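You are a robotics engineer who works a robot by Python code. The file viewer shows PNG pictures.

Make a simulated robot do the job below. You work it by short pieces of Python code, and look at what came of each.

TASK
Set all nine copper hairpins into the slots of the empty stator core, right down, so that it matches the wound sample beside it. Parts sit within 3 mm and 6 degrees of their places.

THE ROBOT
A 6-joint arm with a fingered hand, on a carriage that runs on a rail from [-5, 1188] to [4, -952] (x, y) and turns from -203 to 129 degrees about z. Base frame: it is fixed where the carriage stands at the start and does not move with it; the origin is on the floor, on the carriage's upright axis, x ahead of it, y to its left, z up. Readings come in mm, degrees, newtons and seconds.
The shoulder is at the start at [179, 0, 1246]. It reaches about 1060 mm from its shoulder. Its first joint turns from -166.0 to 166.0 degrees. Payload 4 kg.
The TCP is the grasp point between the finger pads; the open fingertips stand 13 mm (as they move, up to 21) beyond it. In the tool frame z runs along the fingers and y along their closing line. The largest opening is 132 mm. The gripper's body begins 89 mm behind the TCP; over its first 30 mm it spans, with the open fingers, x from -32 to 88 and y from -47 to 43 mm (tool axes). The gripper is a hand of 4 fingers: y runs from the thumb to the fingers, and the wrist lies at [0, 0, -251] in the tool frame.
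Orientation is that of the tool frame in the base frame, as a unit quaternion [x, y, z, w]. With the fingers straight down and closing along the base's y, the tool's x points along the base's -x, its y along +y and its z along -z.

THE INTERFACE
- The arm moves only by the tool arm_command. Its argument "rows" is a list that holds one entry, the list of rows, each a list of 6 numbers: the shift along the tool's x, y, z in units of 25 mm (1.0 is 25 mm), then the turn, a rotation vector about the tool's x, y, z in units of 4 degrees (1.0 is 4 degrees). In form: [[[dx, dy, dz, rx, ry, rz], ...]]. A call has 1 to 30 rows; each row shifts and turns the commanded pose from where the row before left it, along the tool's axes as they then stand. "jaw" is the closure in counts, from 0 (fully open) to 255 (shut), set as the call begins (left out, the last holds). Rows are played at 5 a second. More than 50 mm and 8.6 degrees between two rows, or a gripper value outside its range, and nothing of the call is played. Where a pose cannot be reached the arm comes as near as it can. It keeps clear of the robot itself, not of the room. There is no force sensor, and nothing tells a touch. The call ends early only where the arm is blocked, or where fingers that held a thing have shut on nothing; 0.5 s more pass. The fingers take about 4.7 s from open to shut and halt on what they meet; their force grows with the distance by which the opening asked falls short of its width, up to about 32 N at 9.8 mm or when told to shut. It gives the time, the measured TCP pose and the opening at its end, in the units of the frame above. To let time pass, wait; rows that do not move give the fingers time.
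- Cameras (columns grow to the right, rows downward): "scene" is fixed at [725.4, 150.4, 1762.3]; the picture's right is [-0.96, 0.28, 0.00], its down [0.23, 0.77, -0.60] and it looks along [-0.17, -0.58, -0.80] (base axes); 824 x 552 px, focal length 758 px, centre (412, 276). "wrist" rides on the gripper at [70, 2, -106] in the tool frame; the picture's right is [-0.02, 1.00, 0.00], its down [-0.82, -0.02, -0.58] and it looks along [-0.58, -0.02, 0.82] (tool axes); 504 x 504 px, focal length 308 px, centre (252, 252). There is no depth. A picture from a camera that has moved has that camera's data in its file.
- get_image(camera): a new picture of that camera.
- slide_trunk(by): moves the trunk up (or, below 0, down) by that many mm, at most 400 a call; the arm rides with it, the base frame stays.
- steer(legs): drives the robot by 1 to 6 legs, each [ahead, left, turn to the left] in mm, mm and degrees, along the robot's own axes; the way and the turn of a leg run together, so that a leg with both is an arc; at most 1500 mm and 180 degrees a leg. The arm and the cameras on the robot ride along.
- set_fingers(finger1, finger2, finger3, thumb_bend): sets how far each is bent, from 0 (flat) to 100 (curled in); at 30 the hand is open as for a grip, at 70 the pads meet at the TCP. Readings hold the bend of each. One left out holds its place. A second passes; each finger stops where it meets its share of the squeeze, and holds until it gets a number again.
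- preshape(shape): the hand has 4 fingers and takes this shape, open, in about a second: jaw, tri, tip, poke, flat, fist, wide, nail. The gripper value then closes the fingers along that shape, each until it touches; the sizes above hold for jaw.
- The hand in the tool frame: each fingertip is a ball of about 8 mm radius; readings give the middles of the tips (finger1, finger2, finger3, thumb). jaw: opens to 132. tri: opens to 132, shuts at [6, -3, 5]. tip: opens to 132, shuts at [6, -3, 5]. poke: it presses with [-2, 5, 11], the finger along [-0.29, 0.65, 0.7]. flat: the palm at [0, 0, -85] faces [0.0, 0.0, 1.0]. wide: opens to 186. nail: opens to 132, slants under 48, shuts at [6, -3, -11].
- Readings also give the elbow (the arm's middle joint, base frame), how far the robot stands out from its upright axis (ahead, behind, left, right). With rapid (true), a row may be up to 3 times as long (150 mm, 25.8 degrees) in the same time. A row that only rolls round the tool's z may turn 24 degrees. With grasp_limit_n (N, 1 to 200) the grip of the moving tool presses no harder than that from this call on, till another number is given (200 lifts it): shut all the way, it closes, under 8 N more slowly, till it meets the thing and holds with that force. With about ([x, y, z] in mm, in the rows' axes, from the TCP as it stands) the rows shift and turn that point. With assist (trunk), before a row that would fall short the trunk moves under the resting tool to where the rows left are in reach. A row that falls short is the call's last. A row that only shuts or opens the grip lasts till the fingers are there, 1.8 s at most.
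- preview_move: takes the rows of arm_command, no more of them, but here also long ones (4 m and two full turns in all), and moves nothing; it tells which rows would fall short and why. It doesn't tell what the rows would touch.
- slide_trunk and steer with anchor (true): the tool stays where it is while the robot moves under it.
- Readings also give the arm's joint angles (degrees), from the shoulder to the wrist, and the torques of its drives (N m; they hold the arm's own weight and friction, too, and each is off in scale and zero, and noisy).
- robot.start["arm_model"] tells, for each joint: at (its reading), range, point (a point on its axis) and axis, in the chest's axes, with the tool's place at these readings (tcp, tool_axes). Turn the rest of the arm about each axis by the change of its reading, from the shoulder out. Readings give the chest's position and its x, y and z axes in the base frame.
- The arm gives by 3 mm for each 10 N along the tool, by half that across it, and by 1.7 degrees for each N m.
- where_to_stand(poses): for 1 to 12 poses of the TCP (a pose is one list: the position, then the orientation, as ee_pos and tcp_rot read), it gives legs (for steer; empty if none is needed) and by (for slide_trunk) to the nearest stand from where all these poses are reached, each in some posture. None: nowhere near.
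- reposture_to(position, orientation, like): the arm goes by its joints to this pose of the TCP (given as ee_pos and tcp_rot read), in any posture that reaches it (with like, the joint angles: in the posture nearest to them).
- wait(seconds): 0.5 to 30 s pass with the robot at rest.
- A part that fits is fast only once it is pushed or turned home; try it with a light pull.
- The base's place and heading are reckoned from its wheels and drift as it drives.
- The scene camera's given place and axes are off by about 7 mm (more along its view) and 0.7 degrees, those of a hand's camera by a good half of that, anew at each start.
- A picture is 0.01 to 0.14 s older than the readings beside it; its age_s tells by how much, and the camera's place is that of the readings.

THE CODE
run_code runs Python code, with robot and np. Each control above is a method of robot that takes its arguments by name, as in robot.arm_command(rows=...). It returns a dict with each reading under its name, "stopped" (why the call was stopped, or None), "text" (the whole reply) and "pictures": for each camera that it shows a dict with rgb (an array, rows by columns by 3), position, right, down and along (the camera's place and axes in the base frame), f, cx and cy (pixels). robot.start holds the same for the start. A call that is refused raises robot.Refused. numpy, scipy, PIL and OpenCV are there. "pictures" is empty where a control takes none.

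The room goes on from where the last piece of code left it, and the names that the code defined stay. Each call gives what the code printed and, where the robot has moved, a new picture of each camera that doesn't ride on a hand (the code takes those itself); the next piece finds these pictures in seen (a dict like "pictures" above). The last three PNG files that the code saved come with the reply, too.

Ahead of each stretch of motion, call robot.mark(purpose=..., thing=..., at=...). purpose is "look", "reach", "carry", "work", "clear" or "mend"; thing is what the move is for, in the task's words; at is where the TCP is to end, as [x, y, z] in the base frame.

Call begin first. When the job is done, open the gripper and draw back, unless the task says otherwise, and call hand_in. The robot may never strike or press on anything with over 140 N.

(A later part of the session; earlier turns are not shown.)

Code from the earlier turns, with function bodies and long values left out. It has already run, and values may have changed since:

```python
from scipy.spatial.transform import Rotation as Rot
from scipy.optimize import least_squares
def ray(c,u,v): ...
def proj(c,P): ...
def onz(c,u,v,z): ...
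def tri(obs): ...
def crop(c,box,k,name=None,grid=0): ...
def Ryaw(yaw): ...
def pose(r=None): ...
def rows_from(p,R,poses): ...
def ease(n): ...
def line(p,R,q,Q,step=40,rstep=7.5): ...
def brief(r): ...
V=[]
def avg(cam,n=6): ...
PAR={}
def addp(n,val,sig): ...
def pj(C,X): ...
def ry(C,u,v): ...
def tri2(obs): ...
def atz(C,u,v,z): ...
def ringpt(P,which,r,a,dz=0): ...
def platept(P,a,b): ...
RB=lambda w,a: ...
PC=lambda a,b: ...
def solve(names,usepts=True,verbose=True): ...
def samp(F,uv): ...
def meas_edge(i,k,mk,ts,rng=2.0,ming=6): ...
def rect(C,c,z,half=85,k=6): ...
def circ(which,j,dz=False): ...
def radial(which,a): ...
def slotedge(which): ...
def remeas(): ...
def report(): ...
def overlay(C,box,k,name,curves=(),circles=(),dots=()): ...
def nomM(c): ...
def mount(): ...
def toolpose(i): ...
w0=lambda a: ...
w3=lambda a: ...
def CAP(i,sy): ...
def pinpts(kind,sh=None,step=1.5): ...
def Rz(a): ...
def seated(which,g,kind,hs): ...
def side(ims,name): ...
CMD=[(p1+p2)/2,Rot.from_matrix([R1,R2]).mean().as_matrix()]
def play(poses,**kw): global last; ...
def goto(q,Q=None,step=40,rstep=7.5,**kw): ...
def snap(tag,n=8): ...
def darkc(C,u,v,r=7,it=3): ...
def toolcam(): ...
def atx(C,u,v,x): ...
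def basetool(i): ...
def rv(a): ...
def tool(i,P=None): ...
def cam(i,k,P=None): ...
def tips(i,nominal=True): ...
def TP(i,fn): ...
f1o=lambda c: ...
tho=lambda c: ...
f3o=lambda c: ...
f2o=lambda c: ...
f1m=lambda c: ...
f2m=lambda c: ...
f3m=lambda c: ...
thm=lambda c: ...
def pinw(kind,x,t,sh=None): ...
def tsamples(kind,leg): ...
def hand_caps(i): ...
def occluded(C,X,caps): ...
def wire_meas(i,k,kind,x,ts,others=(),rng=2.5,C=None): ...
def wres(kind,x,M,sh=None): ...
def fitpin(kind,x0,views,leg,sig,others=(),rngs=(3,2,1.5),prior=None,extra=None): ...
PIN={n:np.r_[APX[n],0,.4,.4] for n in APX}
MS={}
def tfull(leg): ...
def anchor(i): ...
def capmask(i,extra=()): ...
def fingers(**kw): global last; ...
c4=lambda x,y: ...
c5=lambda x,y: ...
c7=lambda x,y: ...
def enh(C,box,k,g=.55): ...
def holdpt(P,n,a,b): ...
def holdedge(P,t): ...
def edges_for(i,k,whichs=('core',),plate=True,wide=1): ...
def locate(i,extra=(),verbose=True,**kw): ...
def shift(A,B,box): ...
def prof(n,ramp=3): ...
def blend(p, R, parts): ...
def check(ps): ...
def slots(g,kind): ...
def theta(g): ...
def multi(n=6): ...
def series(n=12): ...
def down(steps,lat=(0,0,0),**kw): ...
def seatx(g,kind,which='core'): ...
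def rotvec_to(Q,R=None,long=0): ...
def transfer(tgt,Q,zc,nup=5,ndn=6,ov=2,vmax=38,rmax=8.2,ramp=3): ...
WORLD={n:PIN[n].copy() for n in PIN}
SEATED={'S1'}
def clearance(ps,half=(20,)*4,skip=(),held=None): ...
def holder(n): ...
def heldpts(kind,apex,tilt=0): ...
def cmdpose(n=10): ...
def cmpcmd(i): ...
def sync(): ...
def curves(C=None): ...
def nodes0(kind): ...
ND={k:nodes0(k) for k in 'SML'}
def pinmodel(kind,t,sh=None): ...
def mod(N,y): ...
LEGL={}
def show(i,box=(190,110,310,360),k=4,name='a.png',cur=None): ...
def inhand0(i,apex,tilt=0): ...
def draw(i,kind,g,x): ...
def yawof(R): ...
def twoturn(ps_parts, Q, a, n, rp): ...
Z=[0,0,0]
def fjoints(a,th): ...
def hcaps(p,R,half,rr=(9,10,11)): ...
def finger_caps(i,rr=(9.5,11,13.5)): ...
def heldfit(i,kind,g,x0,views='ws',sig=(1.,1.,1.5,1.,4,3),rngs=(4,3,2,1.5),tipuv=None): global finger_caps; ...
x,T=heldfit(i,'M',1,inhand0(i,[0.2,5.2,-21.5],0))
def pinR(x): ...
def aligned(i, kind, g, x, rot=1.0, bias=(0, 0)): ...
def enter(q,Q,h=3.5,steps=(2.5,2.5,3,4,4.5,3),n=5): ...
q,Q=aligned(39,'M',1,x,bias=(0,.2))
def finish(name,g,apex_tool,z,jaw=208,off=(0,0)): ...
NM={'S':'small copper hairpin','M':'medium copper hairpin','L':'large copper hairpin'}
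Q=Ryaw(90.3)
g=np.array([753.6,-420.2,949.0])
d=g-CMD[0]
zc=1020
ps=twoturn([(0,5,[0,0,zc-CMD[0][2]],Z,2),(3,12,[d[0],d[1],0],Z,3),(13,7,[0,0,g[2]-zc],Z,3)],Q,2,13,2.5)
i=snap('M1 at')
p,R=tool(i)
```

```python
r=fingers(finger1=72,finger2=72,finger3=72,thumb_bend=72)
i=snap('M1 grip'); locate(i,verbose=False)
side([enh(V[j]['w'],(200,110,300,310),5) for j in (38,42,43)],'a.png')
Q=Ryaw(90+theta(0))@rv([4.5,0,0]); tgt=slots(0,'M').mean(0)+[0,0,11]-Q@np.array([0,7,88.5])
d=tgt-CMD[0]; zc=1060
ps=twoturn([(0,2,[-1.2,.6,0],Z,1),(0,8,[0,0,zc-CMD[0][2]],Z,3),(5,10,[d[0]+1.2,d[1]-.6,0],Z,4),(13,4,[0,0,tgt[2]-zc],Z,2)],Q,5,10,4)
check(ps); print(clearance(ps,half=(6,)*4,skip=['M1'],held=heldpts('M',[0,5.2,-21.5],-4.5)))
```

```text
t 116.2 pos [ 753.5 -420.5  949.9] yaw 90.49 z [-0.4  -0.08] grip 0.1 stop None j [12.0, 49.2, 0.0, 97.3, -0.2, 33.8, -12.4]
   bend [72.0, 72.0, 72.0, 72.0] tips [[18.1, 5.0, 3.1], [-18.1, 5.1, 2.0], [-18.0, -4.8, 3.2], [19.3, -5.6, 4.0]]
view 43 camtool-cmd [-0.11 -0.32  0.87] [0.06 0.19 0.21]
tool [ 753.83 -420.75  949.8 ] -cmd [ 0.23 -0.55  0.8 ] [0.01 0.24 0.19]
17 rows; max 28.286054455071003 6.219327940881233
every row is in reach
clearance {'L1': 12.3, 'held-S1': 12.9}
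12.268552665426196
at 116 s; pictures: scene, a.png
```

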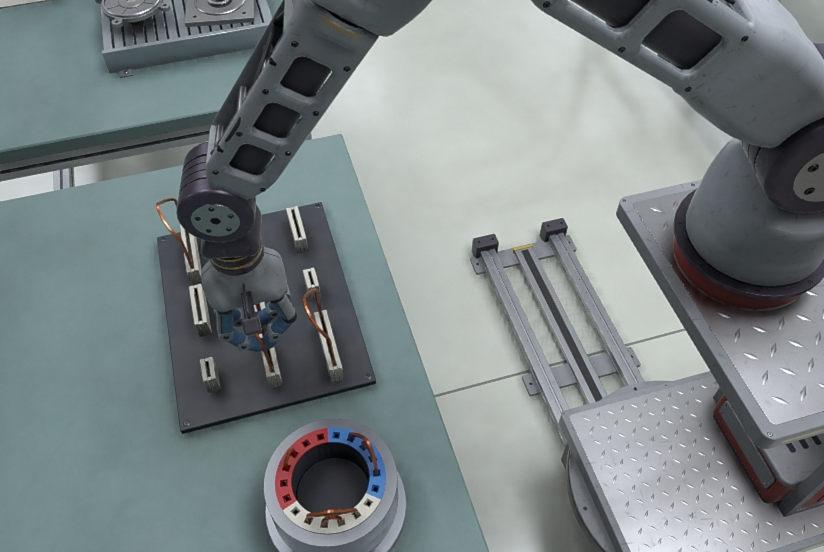

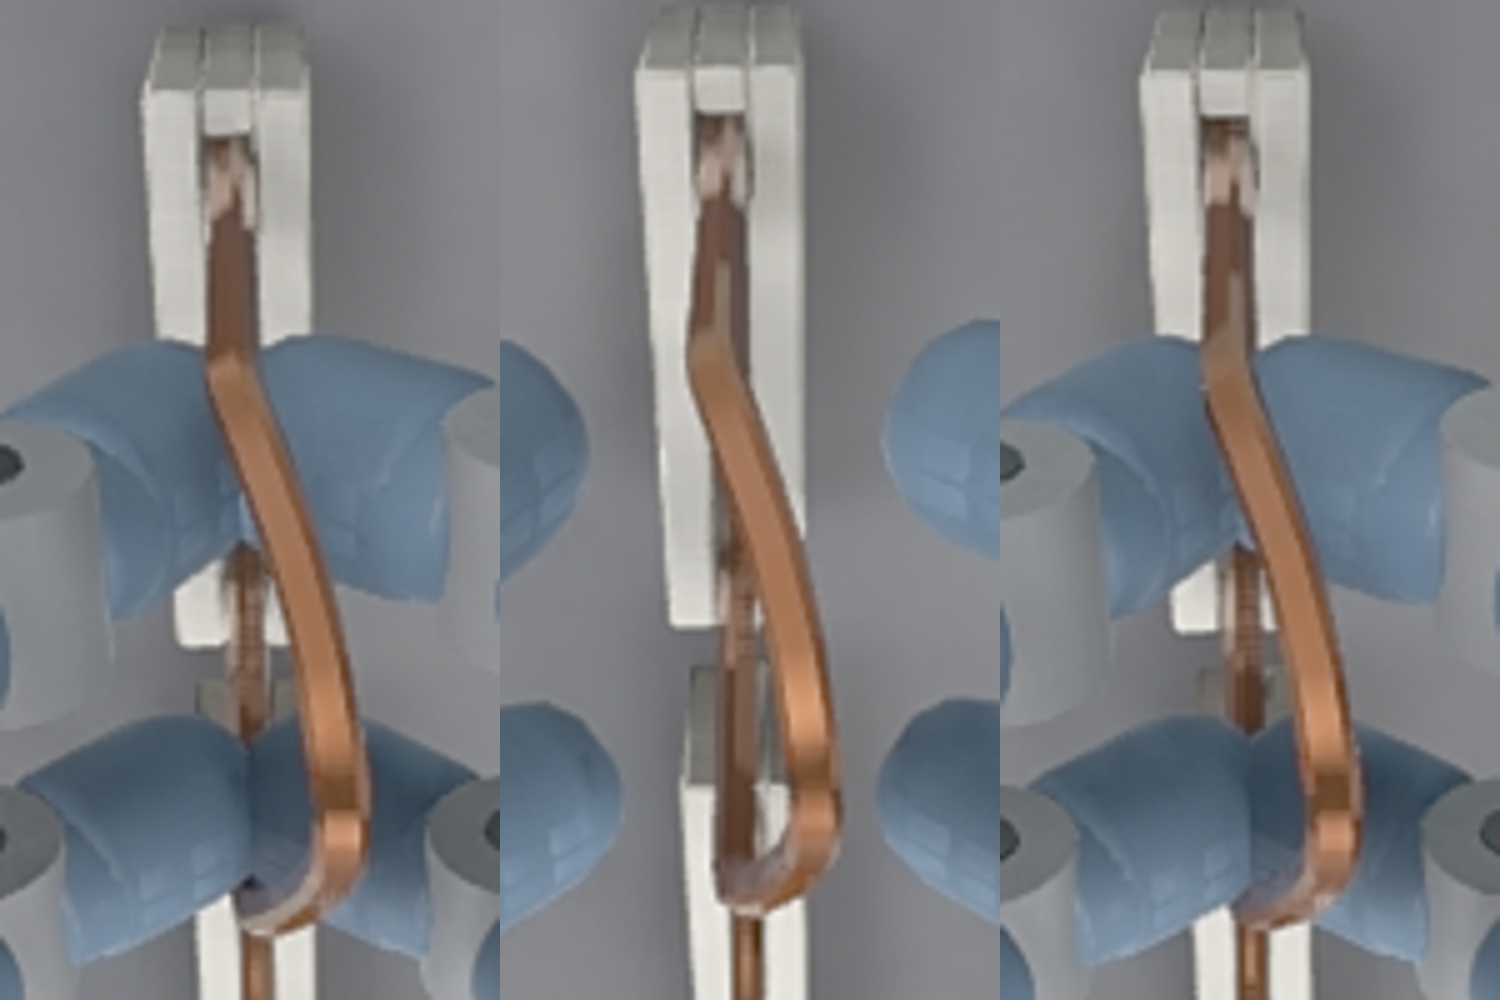

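```python
robot.mark(purpose='carry',thing='medium copper hairpin',at=tgt.round(1).tolist())
play(ps)
ts,Fs,cs=series(8)
side([enh(dict(F=F),(226,100,281,310),4) for F in Fs[:7]],'c.png')
i=snap('M1 hover'); locate(i,verbose=False)
x,T=heldfit(i,'M',0,inhand0(i,[0.2,5.,-21.7],0))
```

```text
t 120.0 pos [ 744.8 -237.1 1039.9] yaw 50.21 z [-3.51  2.91] grip 0.1 stop None j [-4.7, 39.9, 0.0, 98.5, 4.5, 44.9, 41.2]
   read-cmd [-0.82 -0.09 -0.46] [ 0.03  0.06 -0.17] tips [[18.3, 6.3, 3.8], [-17.9, 6.0, 4.3], [-17.5, -7.0, 4.1], [17.9, -6.6, 4.0]]
view 44 camtool-cmd [-0.46 -1.9  -0.73] [-0.15 -0.01 -0.15]
tool [ 744.67 -237.51 1039.77] -cmd [-0.94 -0.5  -0.59] [-0.07  0.03 -0.2 ]
pin [ 749.75 -241.91 1061.25    0.27   -0.27  -40.5 ] sd [0.37 0.34 0.66 0.25 0.13 1.06] [39, 53] theta -39.62135163154045
apex tool [ -0.16   5.02 -21.94] tips tool [[-25.38, 7.12, 88.8], [26.52, 7.71, 88.45]]
tips - slots (along, outward, down; far/near) [[-0.58, -0.36, -10.13], [-0.49, 0.43, -10.37]]
at 120 s; pictures: scene, c.png, a.png, b.png
```

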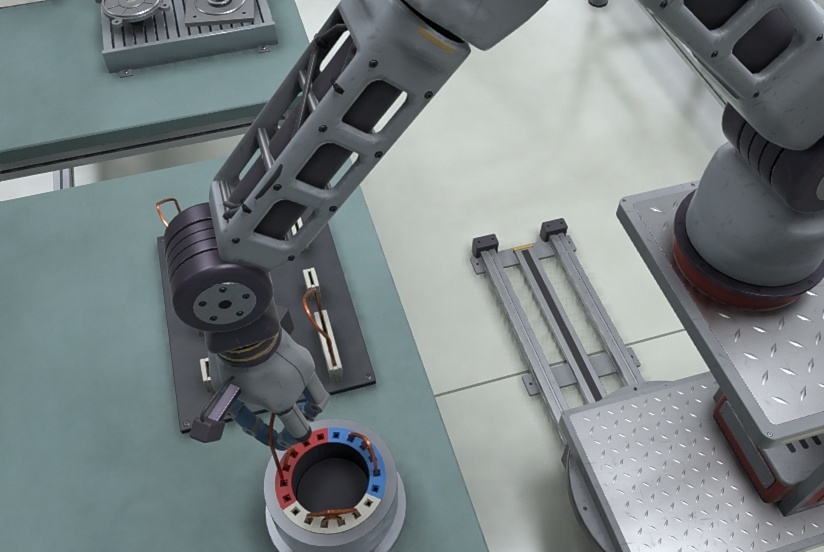

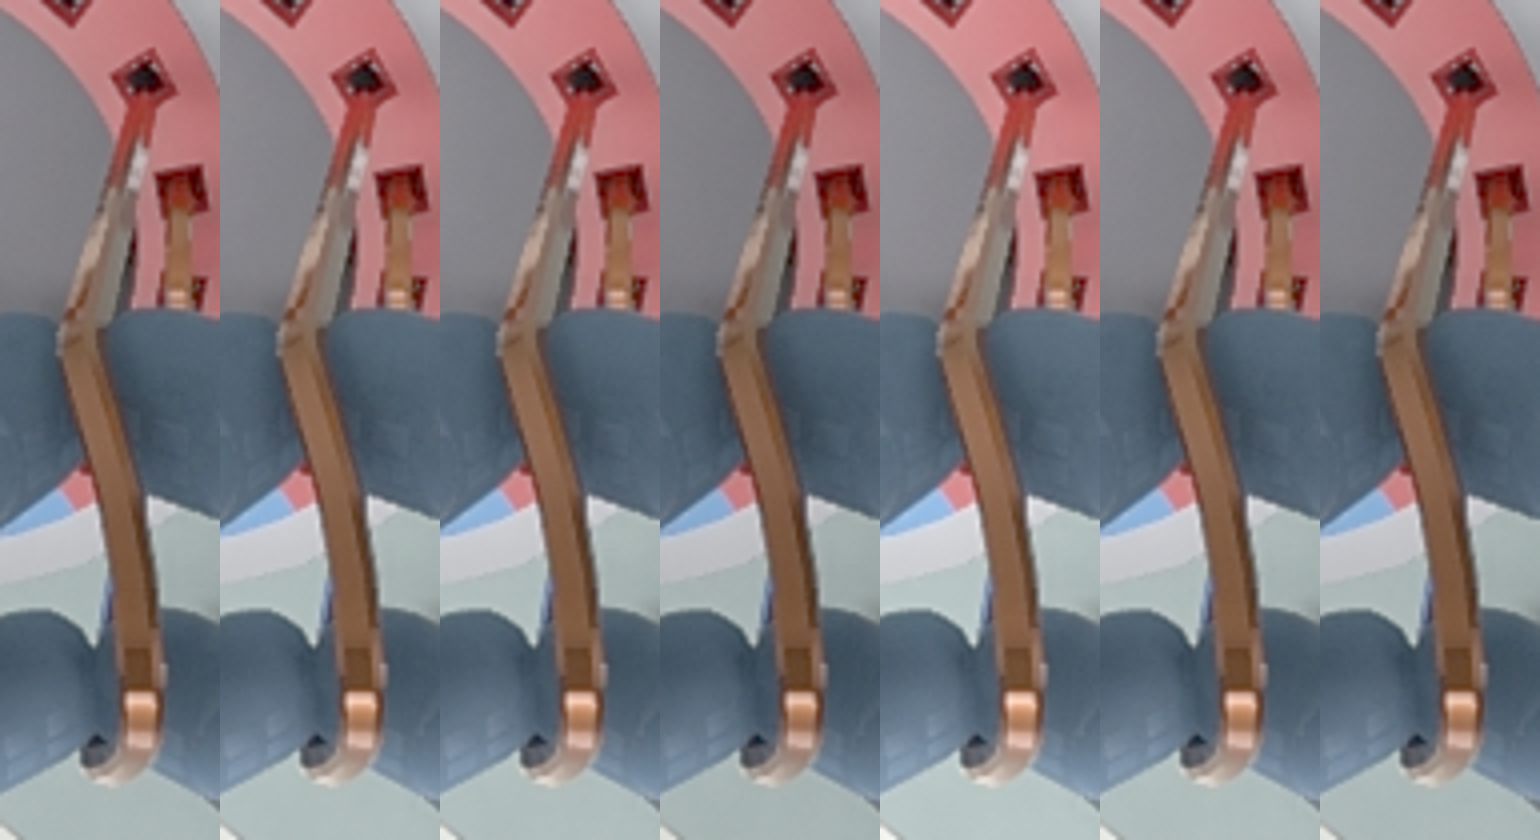

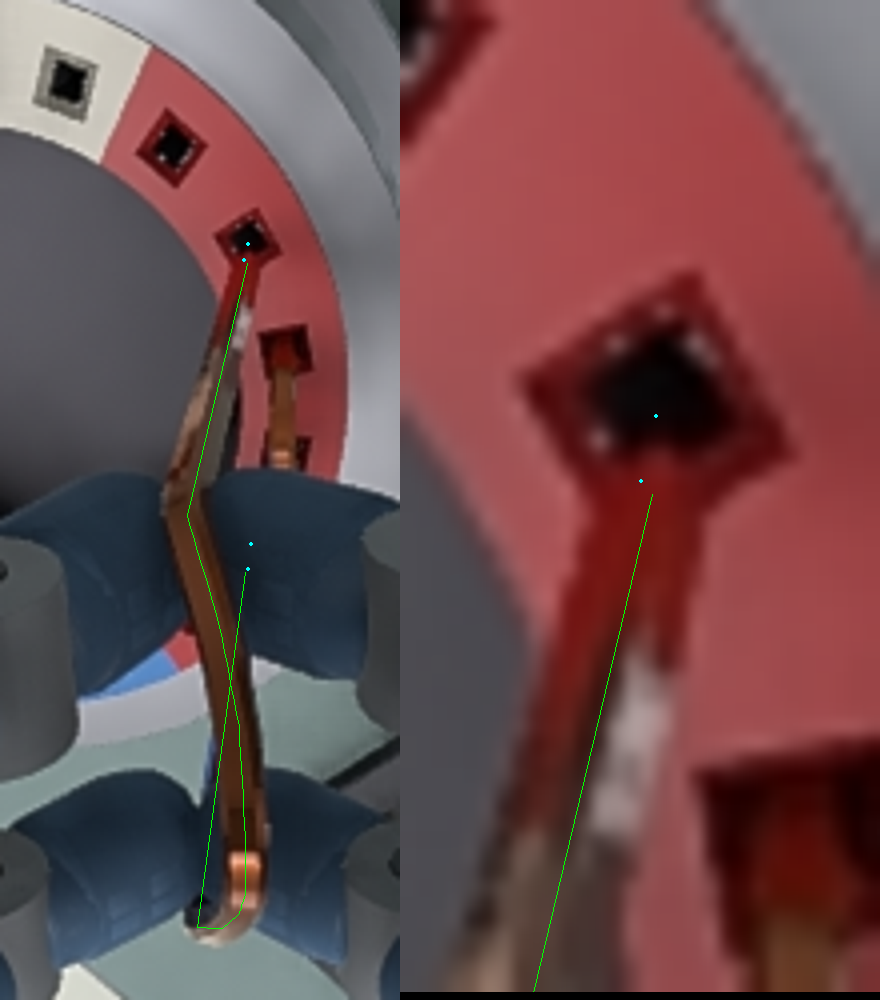

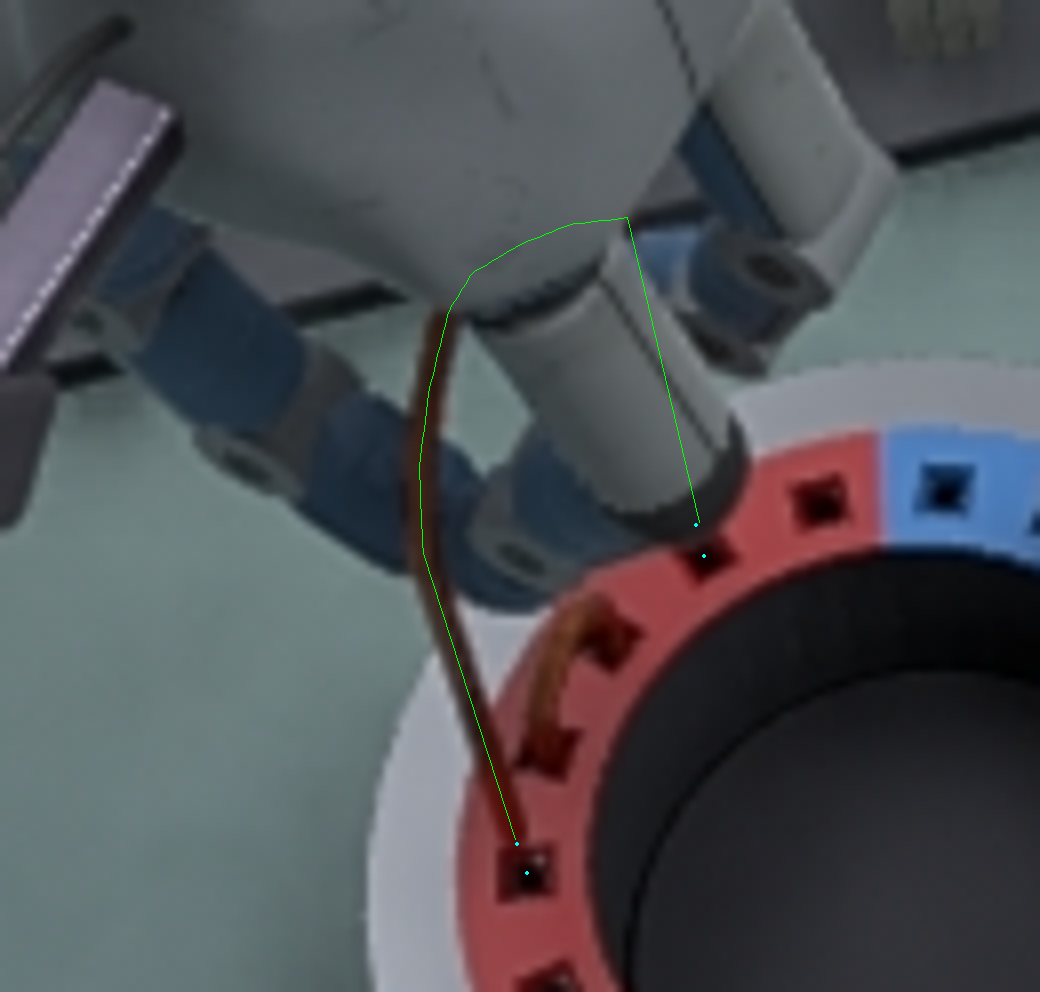

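```python
robot.mark(purpose='carry',thing='medium copper hairpin',at=(CMD[0]-[0,0,26]).round(1).tolist())
down([2.5,4,3,2.5,3,4,4,3],lat=Ryaw(90+theta(0))@[.2,0,0])
i=snap('M1 in'); locate(i,verbose=False)
side([enh(V[j]['w'],(215,100,290,310),4) for j in (44,45)]+[crop(V[i]['s'],(255,415,335,500),9)],'a.png')
```

```text
t 121.9 pos [ 746.5 -236.  1013.7] yaw 50.21 z [-3.51  2.91] grip 0.1 stop None j [-4.8, 42.4, 0.0, 98.7, 4.8, 42.3, 40.9]
   read-cmd [ 0.75  0.86 -0.66] [ 0.03  0.06 -0.17] tips [[18.3, 6.3, 3.8], [-17.9, 6.0, 4.3], [-17.5, -7.0, 4.1], [17.9, -6.6, 4.0]]
view 45 camtool-cmd [-0.74  0.35  0.08] [ 0.11  0.01 -0.18]
tool [ 744.92 -236.92 1013.42] -cmd [-0.83 -0.06 -0.94] [-0.06  0.04 -0.16]
at 122 s; pictures: scene, a.png
```

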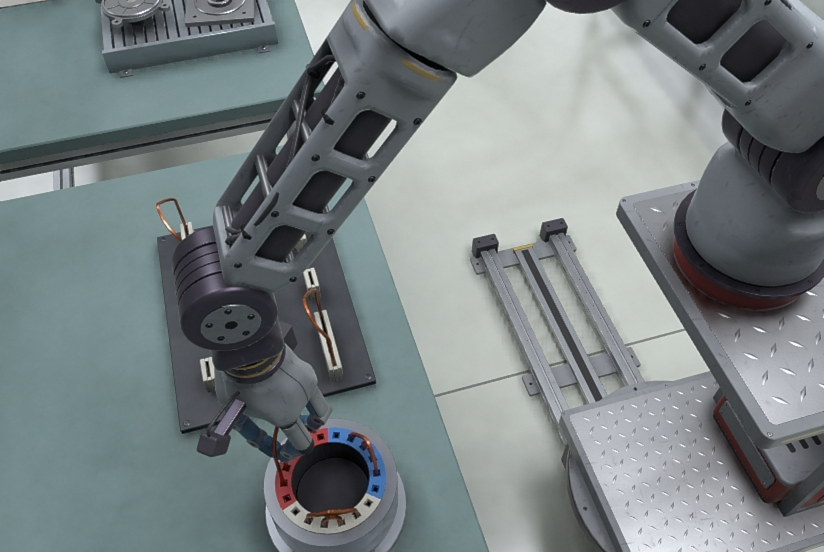

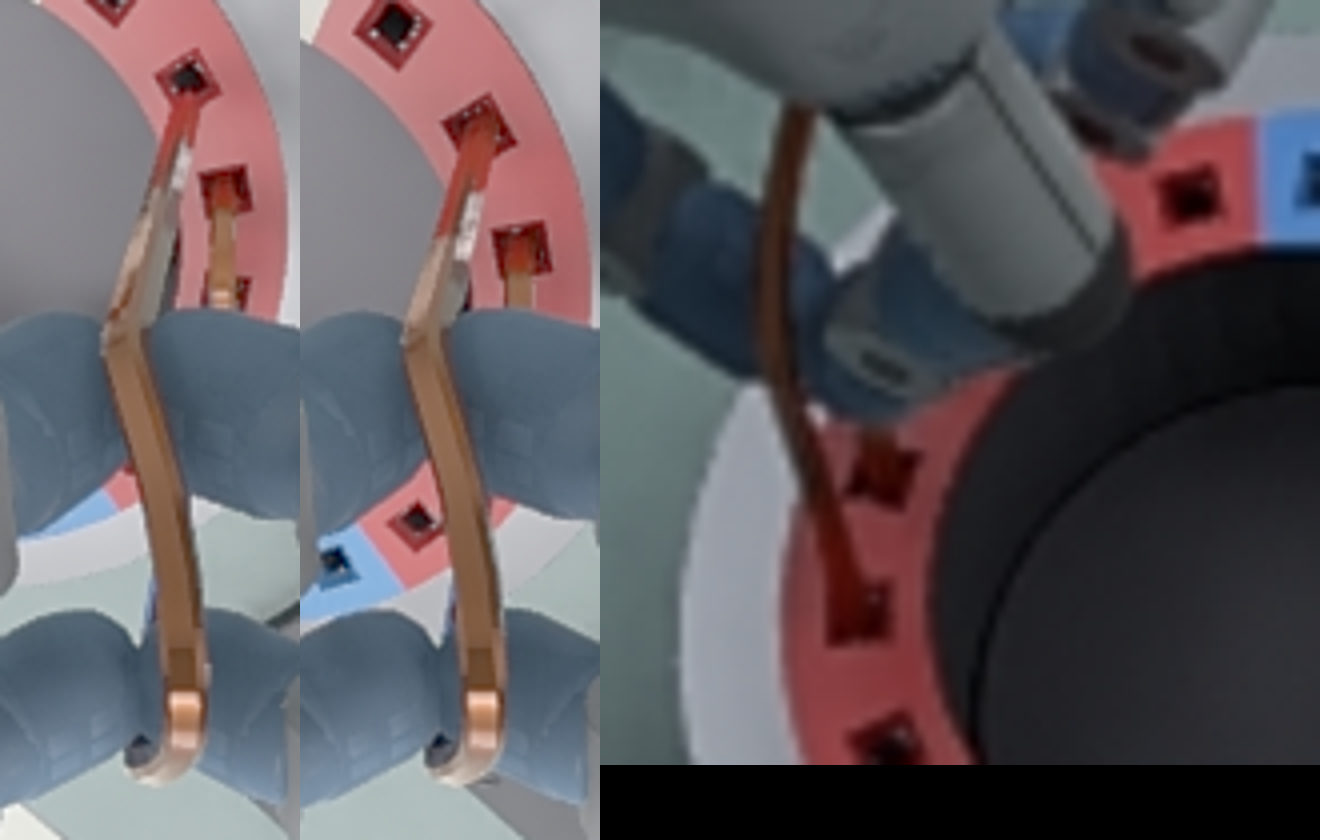

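```python
i=finish('M1',0,[0,4.8,-21.9],964.5,off=(.8,0))
```

```text
[ 746.85 -237.37  964.5 ] [ 745.75 -236.86 1014.36]
7 rows; max 9.068749186044236 0.0
every row is in reach
clearance {'S1': 0.7}
t 123.8 pos [ 746.2 -236.8  964.1] yaw 50.21 z [-3.51  2.91] grip 0.1 stop None j [-4.8, 47.3, 0.0, 98.6, 5.3, 37.5, 40.3]
   read-cmd [-0.65  0.57 -0.4 ] [ 0.03  0.06 -0.17] tips [[18.3, 6.3, 3.8], [-17.9, 6.0, 4.3], [-17.5, -7.0, 4.1], [17.9, -6.6, 4.0]]
t 124.6 pos [ 746.3 -236.5  964.1] yaw 50.21 z [-3.51  2.91] grip 23.2 stop None j [-4.9, 47.3, 0.0, 98.6, 5.3, 37.5, 40.3]
   read-cmd [-0.55  0.87 -0.4 ] [ 0.03  0.06 -0.17] tips [[17.9, 19.2, 4.3], [-17.9, 19.2, 5.3], [-17.9, -19.4, 4.4], [19.1, -19.6, 5.0]]
view 46 camtool-cmd [-1.72  0.94 -1.02] [ 0.05  0.01 -0.16]
tool [ 745.07 -236.4   963.95] -cmd [-1.78  0.97 -0.55] [-0.02  0.06 -0.2 ]
at 125 s; pictures: scene, a.png
```

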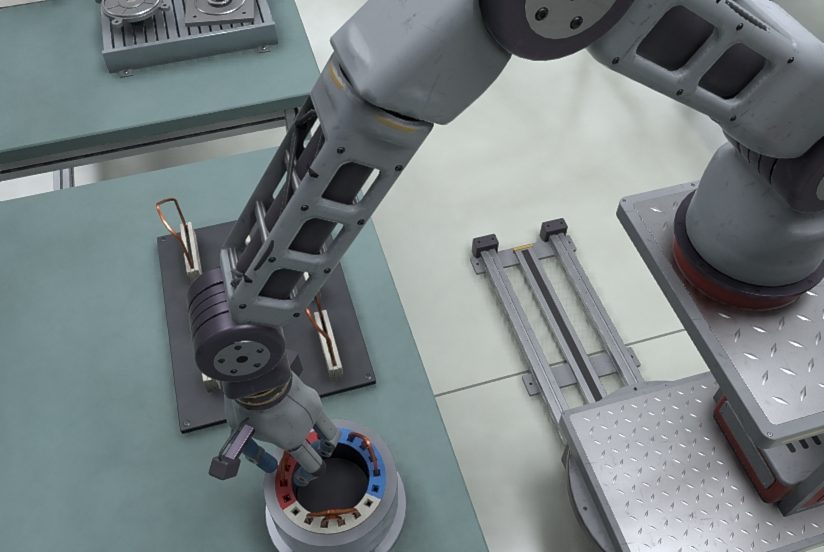

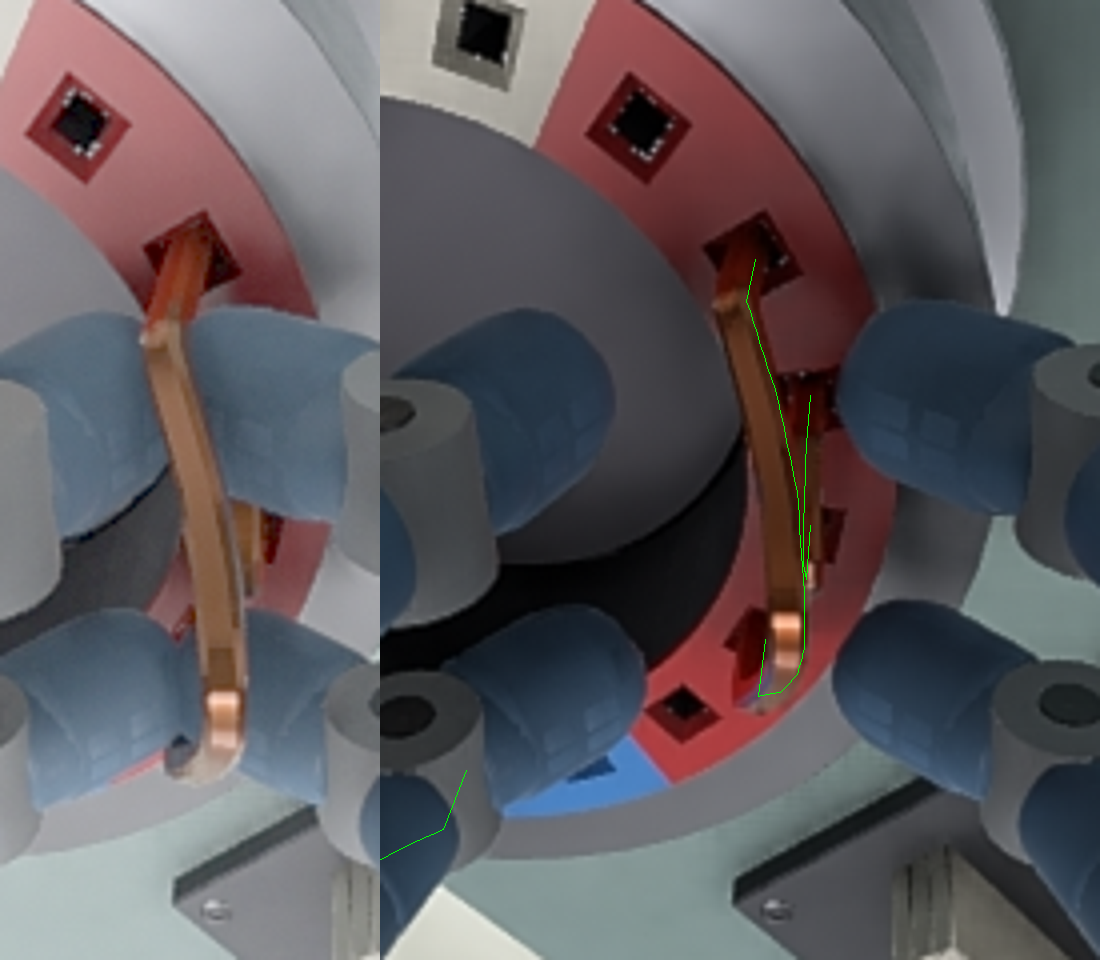

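```python
rv2=[(0,'w'),(3,'w'),(4,'w'),(17,'w'),(25,'w'),(31,'w'),(37,'w'),(42,'w'),(2,'s')]
ns=['L1','L2','L3']
for it in range(3):
    for n in ns:
        oth=[pinw(m[0],PIN[m],tsamples(m[0],58)) for m in PIN if m!=n]
        PIN[n],sd,MS[n]=fitpin('L',PIN[n],rv2,55,np.array([2,2,2,.4,1,1.]),oth,rngs=(2,))
    N0=ND['L']
    o=least_squares(lambda y:np.concatenate([np.r_[wres('L',y[7+6*j:13+6*j],MS[n],mod(N0,y)),(y[7+6*j:13+6*j]-PIN[n]*[1,1,1,0,1,1])/[2,2,2,.1,1,1]] for j,n in enumerate(ns)]+[y[:7]/1.5]),np.r_[np.zeros(7),np.concatenate([PIN[n] for n in ns])])
    ND['L']=mod(N0,o.x)
    for j,n in enumerate(ns): PIN[n]=o.x[7+6*j:13+6*j]
for n in ns: WORLD[n]=PIN[n].copy(); print(n,PIN[n],PIN[n][:3]-holder(n))
LEGL['L']=np.mean([PIN[n][2] for n in ns])+ND['L'][-1,2]-PAR['plate'][2]; print(ND['L'],LEGL)
sync()
Q=Ryaw(90.3); g=PIN['L1'][:3]+[-5.7-.3,0,-21.3]
d=g-CMD[0]; zc=1014
ps=twoturn([(0,5,[0,0,zc-CMD[0][2]],Z,2),(3,9,[d[0],d[1],0],Z,3),(11,6,[0,0,g[2]-zc],Z,3)],Q,3,9,3)
check(ps); assert clearance(ps,half=(20,)*4)>3
robot.mark(purpose='reach',thing='large copper hairpin',at=g.round(1).tolist())
play(ps)
i=snap('L1 at'); locate(i,verbose=False)
show(i,box=(170,70,310,320))
p,R=tool(i); print('apex in tool',R.T@(PIN['L1'][:3]-p))
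overlay(cam(i,'s'),(260,400,410,552),6,'b.png',curves=curves(cam(i,'s')))
```

```text
L1 [ 692.68 -420.84  983.92   -0.03    1.83   -0.6 ] [20.63 -0.59 91.85]
L2 [ 772.87 -527.54  983.45    0.14    1.94   -0.06] [20.51  0.14 91.38]
L3 [ 852.98 -634.8   984.06   -0.03    1.24    0.29] [20.3   0.31 91.99]
[[  0.     0.    -0.  ]
 [  0.     5.37  -0.  ]
 [ -2.48  17.17  -9.94]
 [ -8.52  29.51 -19.39]
 [-17.98  39.76 -31.53]] {'M': np.float64(90.9725883193903), 'L': np.float64(92.56532250065243)}
sync [-0.78 -0.04 -0.64] [ 0.04  0.06 -0.01]
17 rows; max 30.35671984403951 6.32862774496419
every row is in reach
clearance {'L1': 5.4, 'M1': 4.4, 'S1': 7.1}
t 128.4 pos [ 685.1 -421.3  964.8] yaw 90.16 z [ 0.   -0.16] grip 24.5 stop None j [13.5, 42.3, 0.0, 110.9, -0.4, 26.7, -13.5]
   read-cmd [-1.58 -0.46  2.18] [-0.16 -0.   -0.14] tips [[18.0, 20.1, 4.5], [-18.0, 20.4, 5.0], [-18.0, -19.8, 4.9], [19.1, -19.6, 5.0]]
view 47 camtool-cmd [-0.78 -0.49  1.17] [-0.22 -0.24 -0.04]
tool [ 686.33 -420.71  963.95] -cmd [-0.35  0.13  1.33] [-0.16 -0.13 -0.09]
apex in tool [ -0.21   6.39 -19.95]
at 128 s; pictures: scene, a.png, b.png
```

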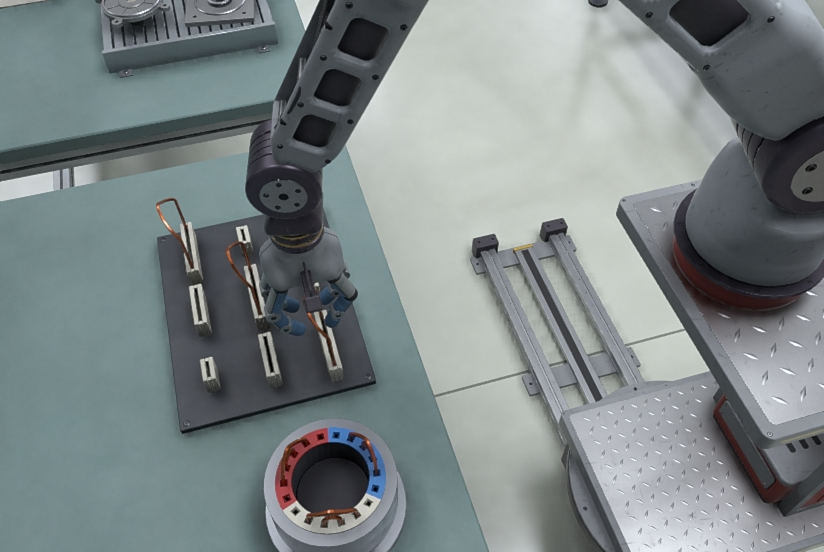

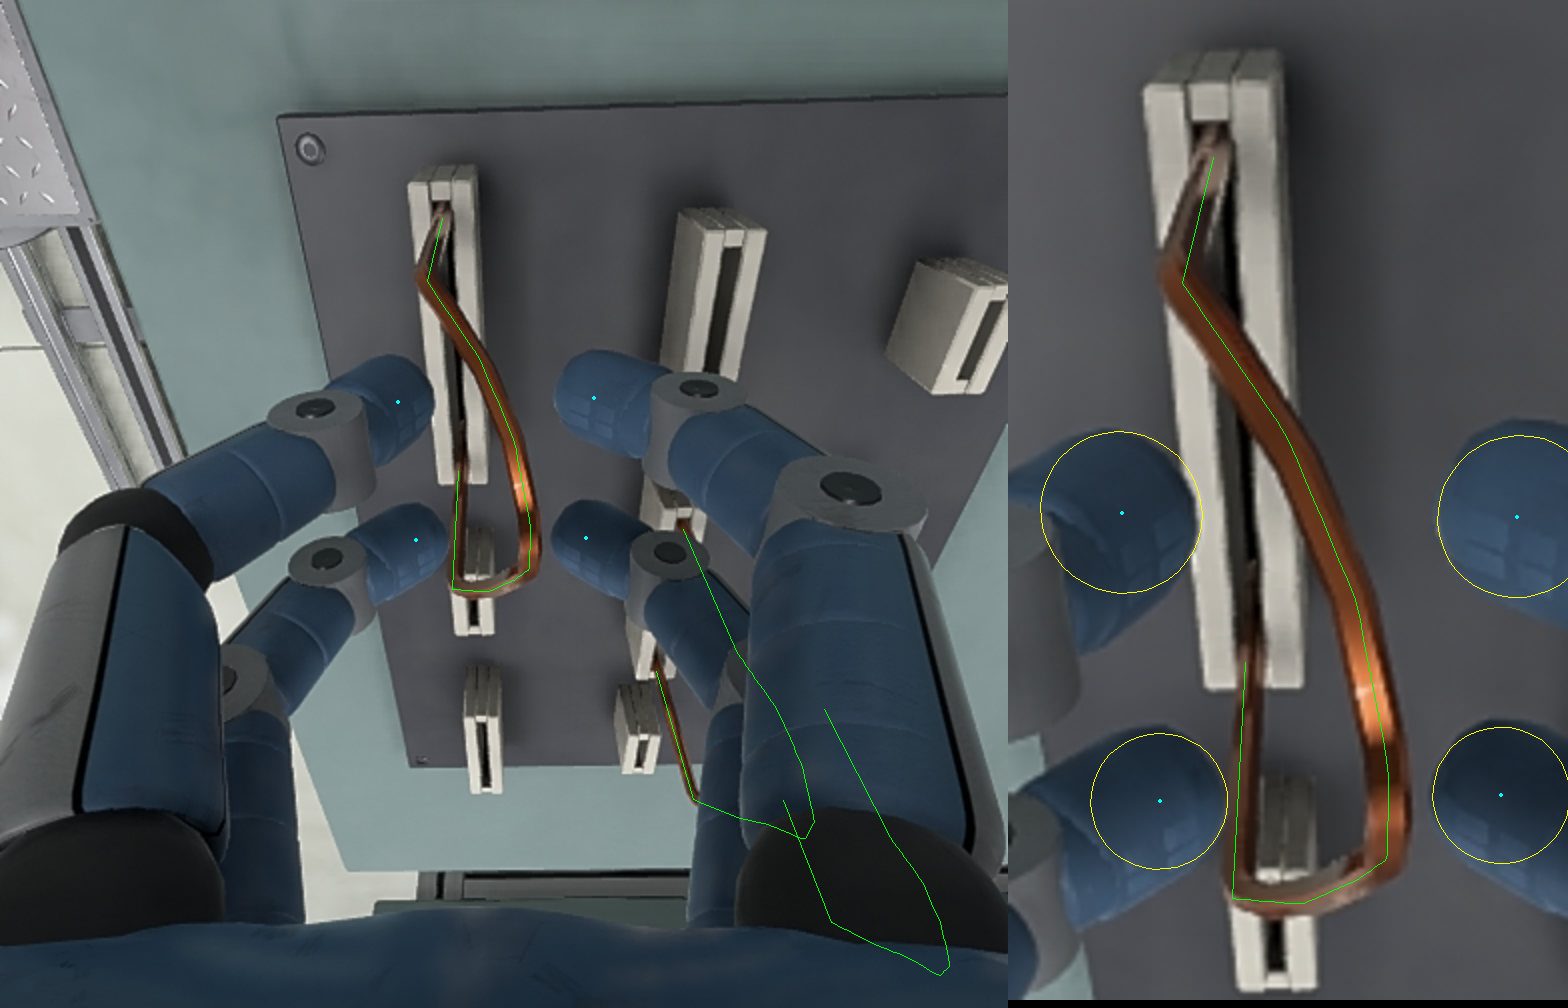

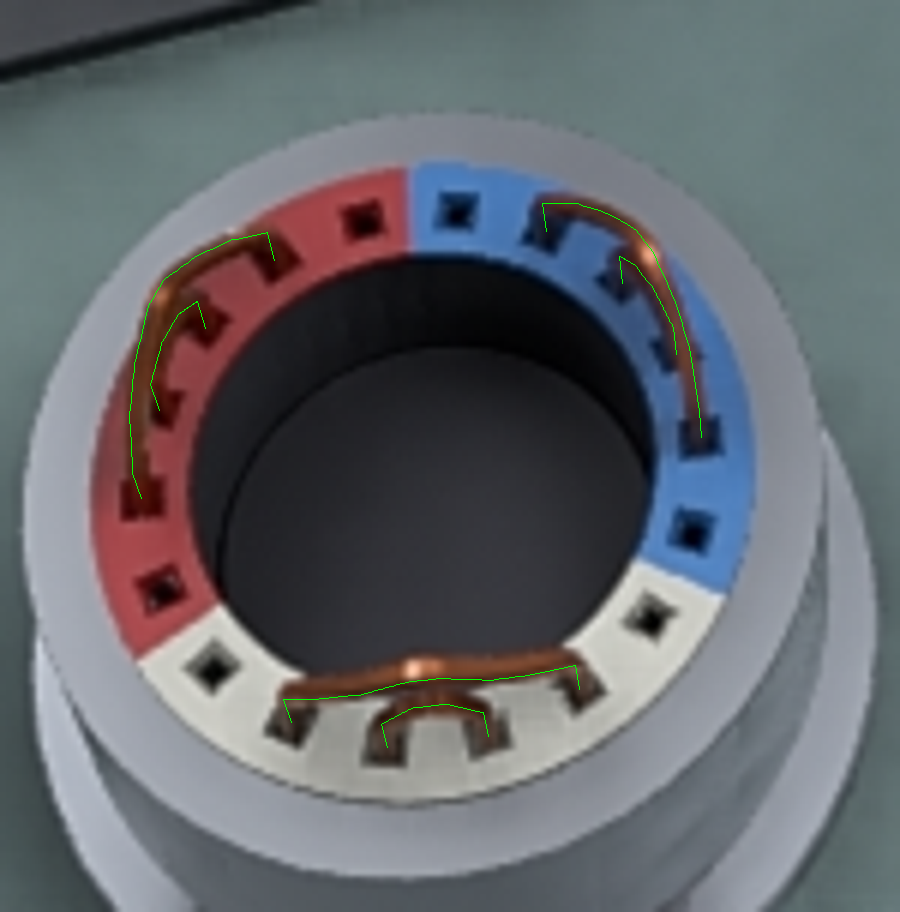

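```python
r=fingers(finger1=72,finger2=72,finger3=72,thumb_bend=72)
i=snap('L1 grip'); locate(i,verbose=False)
p,R=CMD[0].copy(),CMD[1]; P0=p.copy()
zs=[2,5.5,10,15,19,22]; xs=[0,-.5,-1.6,-3,-4.5,-6]
robot.mark(purpose='carry',thing='large copper hairpin',at=(p+[xs[-1],0,zs[-1]]).round(1).tolist())
play([(p+[a,0,z],R) for a,z in zip(xs,zs)])
i=snap('L1 lift'); locate(i,verbose=False)
x,T=heldfit(i,'L',0,inhand0(i,[0,5,-17],-2),sig=(1,1.5,3,1,4,3))
side([enh(V[j]['w'],(185,80,295,310),4) for j in (47,48,49)],'c.png')
print(T, holder('L1'))
```

```text
t 129.2 pos [ 685.  -421.2  965. ] yaw 90.16 z [ 0.   -0.16] grip 0.0 stop None j [13.5, 42.2, 0.0, 110.9, -0.4, 26.7, -13.5]
   bend [71.0, 71.0, 71.0, 71.0] tips [[17.9, 8.3, 4.0], [-18.1, 7.1, 3.0], [-18.0, -6.9, 3.1], [18.1, -6.1, 4.9]]
view 48 camtool-cmd [-0.98 -0.38  1.36] [-0.21 -0.25 -0.04]
tool [ 686.2  -420.64  964.15] -cmd [-0.48  0.2   1.53] [-0.16 -0.13 -0.1 ]
t 130.7 pos [ 680.1 -420.7  985.9] yaw 90.16 z [ 0.   -0.16] grip 0.0 stop None j [13.7, 39.4, 0.0, 112.1, -0.3, 28.3, -13.8]
   read-cmd [-0.58  0.14  1.28] [-0.16 -0.   -0.14] tips [[18.1, 6.8, 3.1], [-18.7, 7.0, 4.5], [-17.5, -6.6, 4.1], [18.1, -6.1, 4.9]]
view 49 camtool-cmd [-0.87 -0.63  1.03] [-0.19 -0.24 -0.1 ]
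tool [ 680.39 -421.19  985.34] -cmd [-0.29 -0.35  0.72] [-0.17 -0.18 -0.11]
pin [ 686.33 -419.6  1007.06   -0.58   -1.98   -0.24] sd [0.07 0.22 0.33 0.28 0.11 0.12] [96, 49] theta -39.62135163154045
apex tool [  1.5    6.01 -21.71] tips tool [[-39.05, -8.37, 102.6], [40.46, -7.77, 103.17]]
tips - slots (along, outward, down; far/near) [[-179.16, 97.74, 57.76], [-197.07, 47.31, 58.57]]
[[ 672.46 -460.57  882.83]
 [ 672.81 -381.06  882.02]] [ 672.05 -420.25  892.06]
at 131 s; pictures: scene, a.png, b.png, c.png
```

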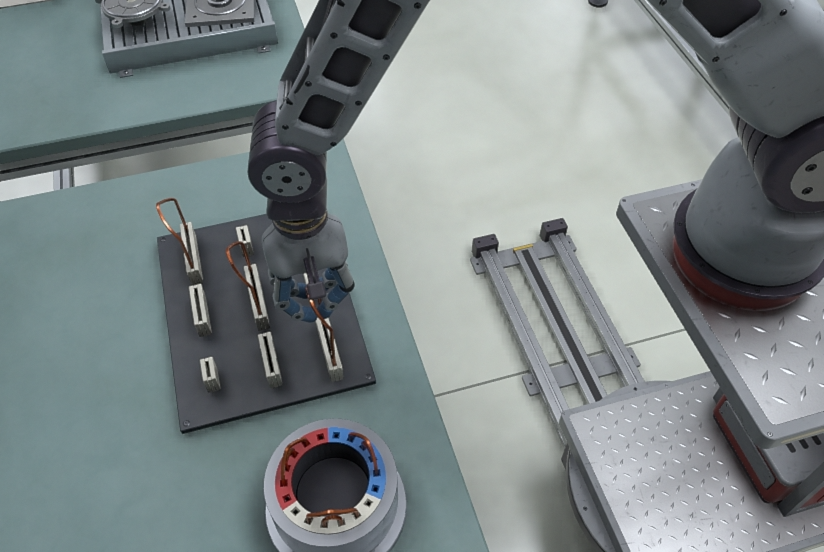

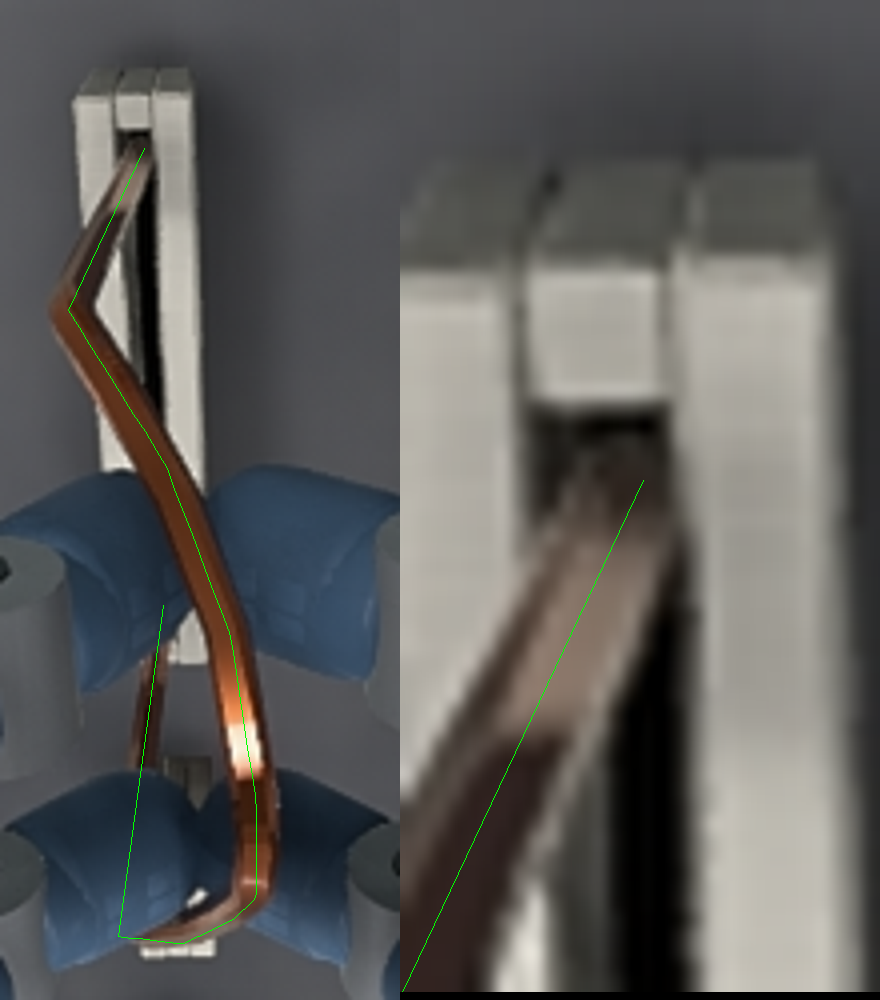

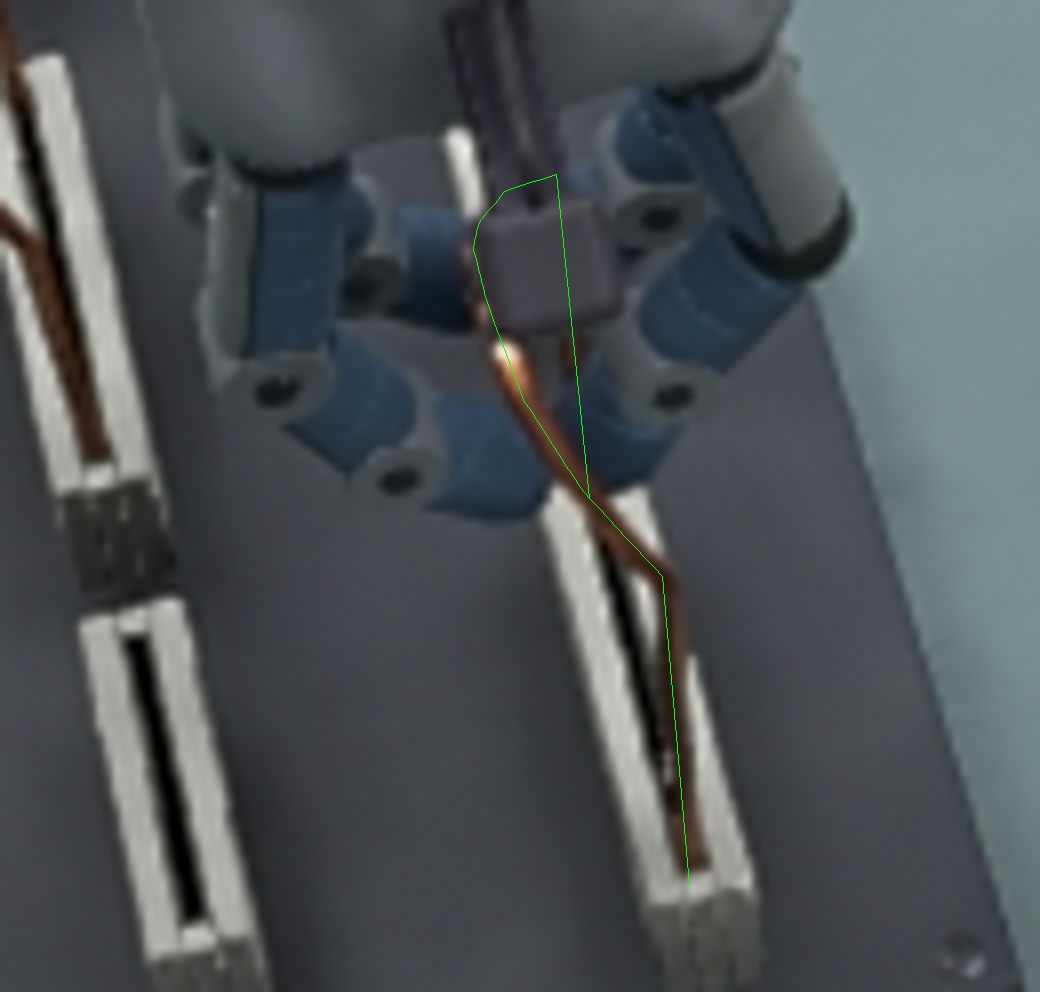

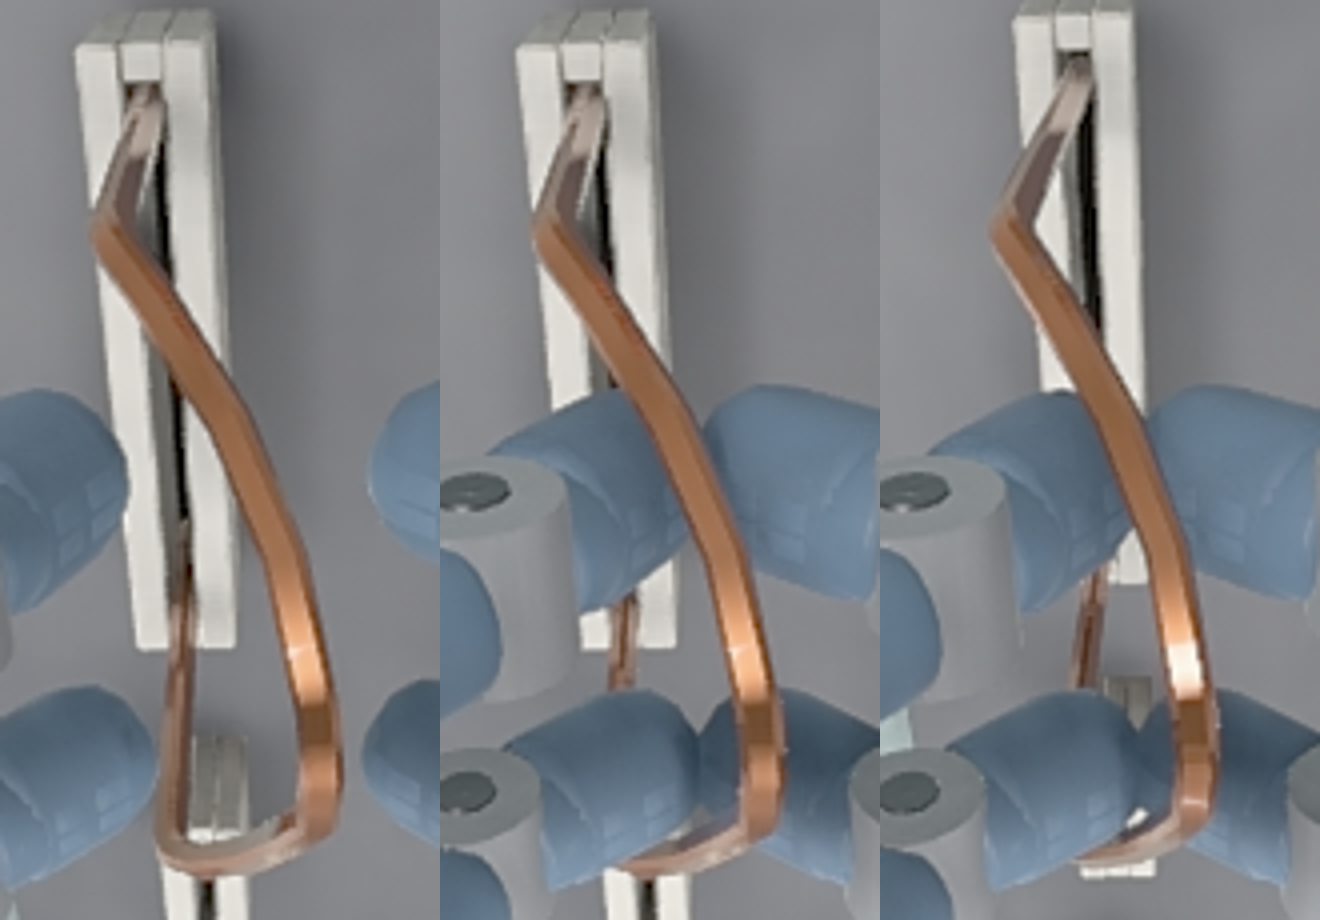

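```python
p,R=CMD[0].copy(),CMD[1]
pre=[(p+[a,0,z],R) for z,a in [(1.5,-1.3),(3.5,-4.2),(5.5,-8.2),(7.2,-12),(9,-14.3),(12,-15),(19,-15)]]
Q=Ryaw(90+theta(0)); tgt=slots(0,'L').mean(0)+[0,0,13]-Q@np.array([0,7,105])
keep=list(CMD); CMD[0]=pre[-1][0]; d=tgt-CMD[0]; zc=1092
ps=pre+twoturn([(0,7,[0,0,zc-CMD[0][2]],Z,1.5),(3,14,[d[0],d[1],0],Z,5),(15,6,[0,0,tgt[2]-zc],Z,3)],Q,3,14,5)
CMD[:]=keep
check(ps); assert clearance(ps[6:],half=(6,)*4,skip=['L1'],held=heldpts('L',[0,2.5,-19.5],-10))>5
robot.mark(purpose='carry',thing='large copper hairpin',at=tgt.round(1).tolist())
play(ps)
ts,Fs,cs=series(12)
side([enh(dict(F=F),(195,70,285,310),2) for F in Fs[:9]],'c.png')
i=snap('L1 hover'); locate(i,verbose=False)
side([crop(V[i]['w'],(0,0,504,504),2)],'a.png')
crop(V[i]['s'],(230,390,390,540),6,'b.png')
```

```text
28 rows; max 21.563967826594183 4.171502991773367
every row is in reach
clearance {'held-M1': 14.2, 'held-S1': 27.7}
t 136.7 pos [ 731.2 -224.9 1060.2] yaw 50.67 z [-0.05 -0.15] grip 0.0 stop None j [-7.6, 35.5, 0.0, 103.4, -0.2, 41.2, 47.0]
   read-cmd [-0.14  0.29  1.61] [-0.15  0.05  0.29] tips [[17.7, 3.9, 3.1], [-18.7, 7.0, 4.5], [-17.6, -8.2, 3.3], [18.5, -8.5, 5.3]]
view 50 camtool-cmd [-0.52  0.14  1.44] [-0.26 -0.06  0.34]
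tool [ 731.19 -225.37 1059.18] -cmd [-0.15 -0.17  0.59] [-0.24 -0.01  0.31]
at 137 s; pictures: scene, c.png, a.png, b.png
```

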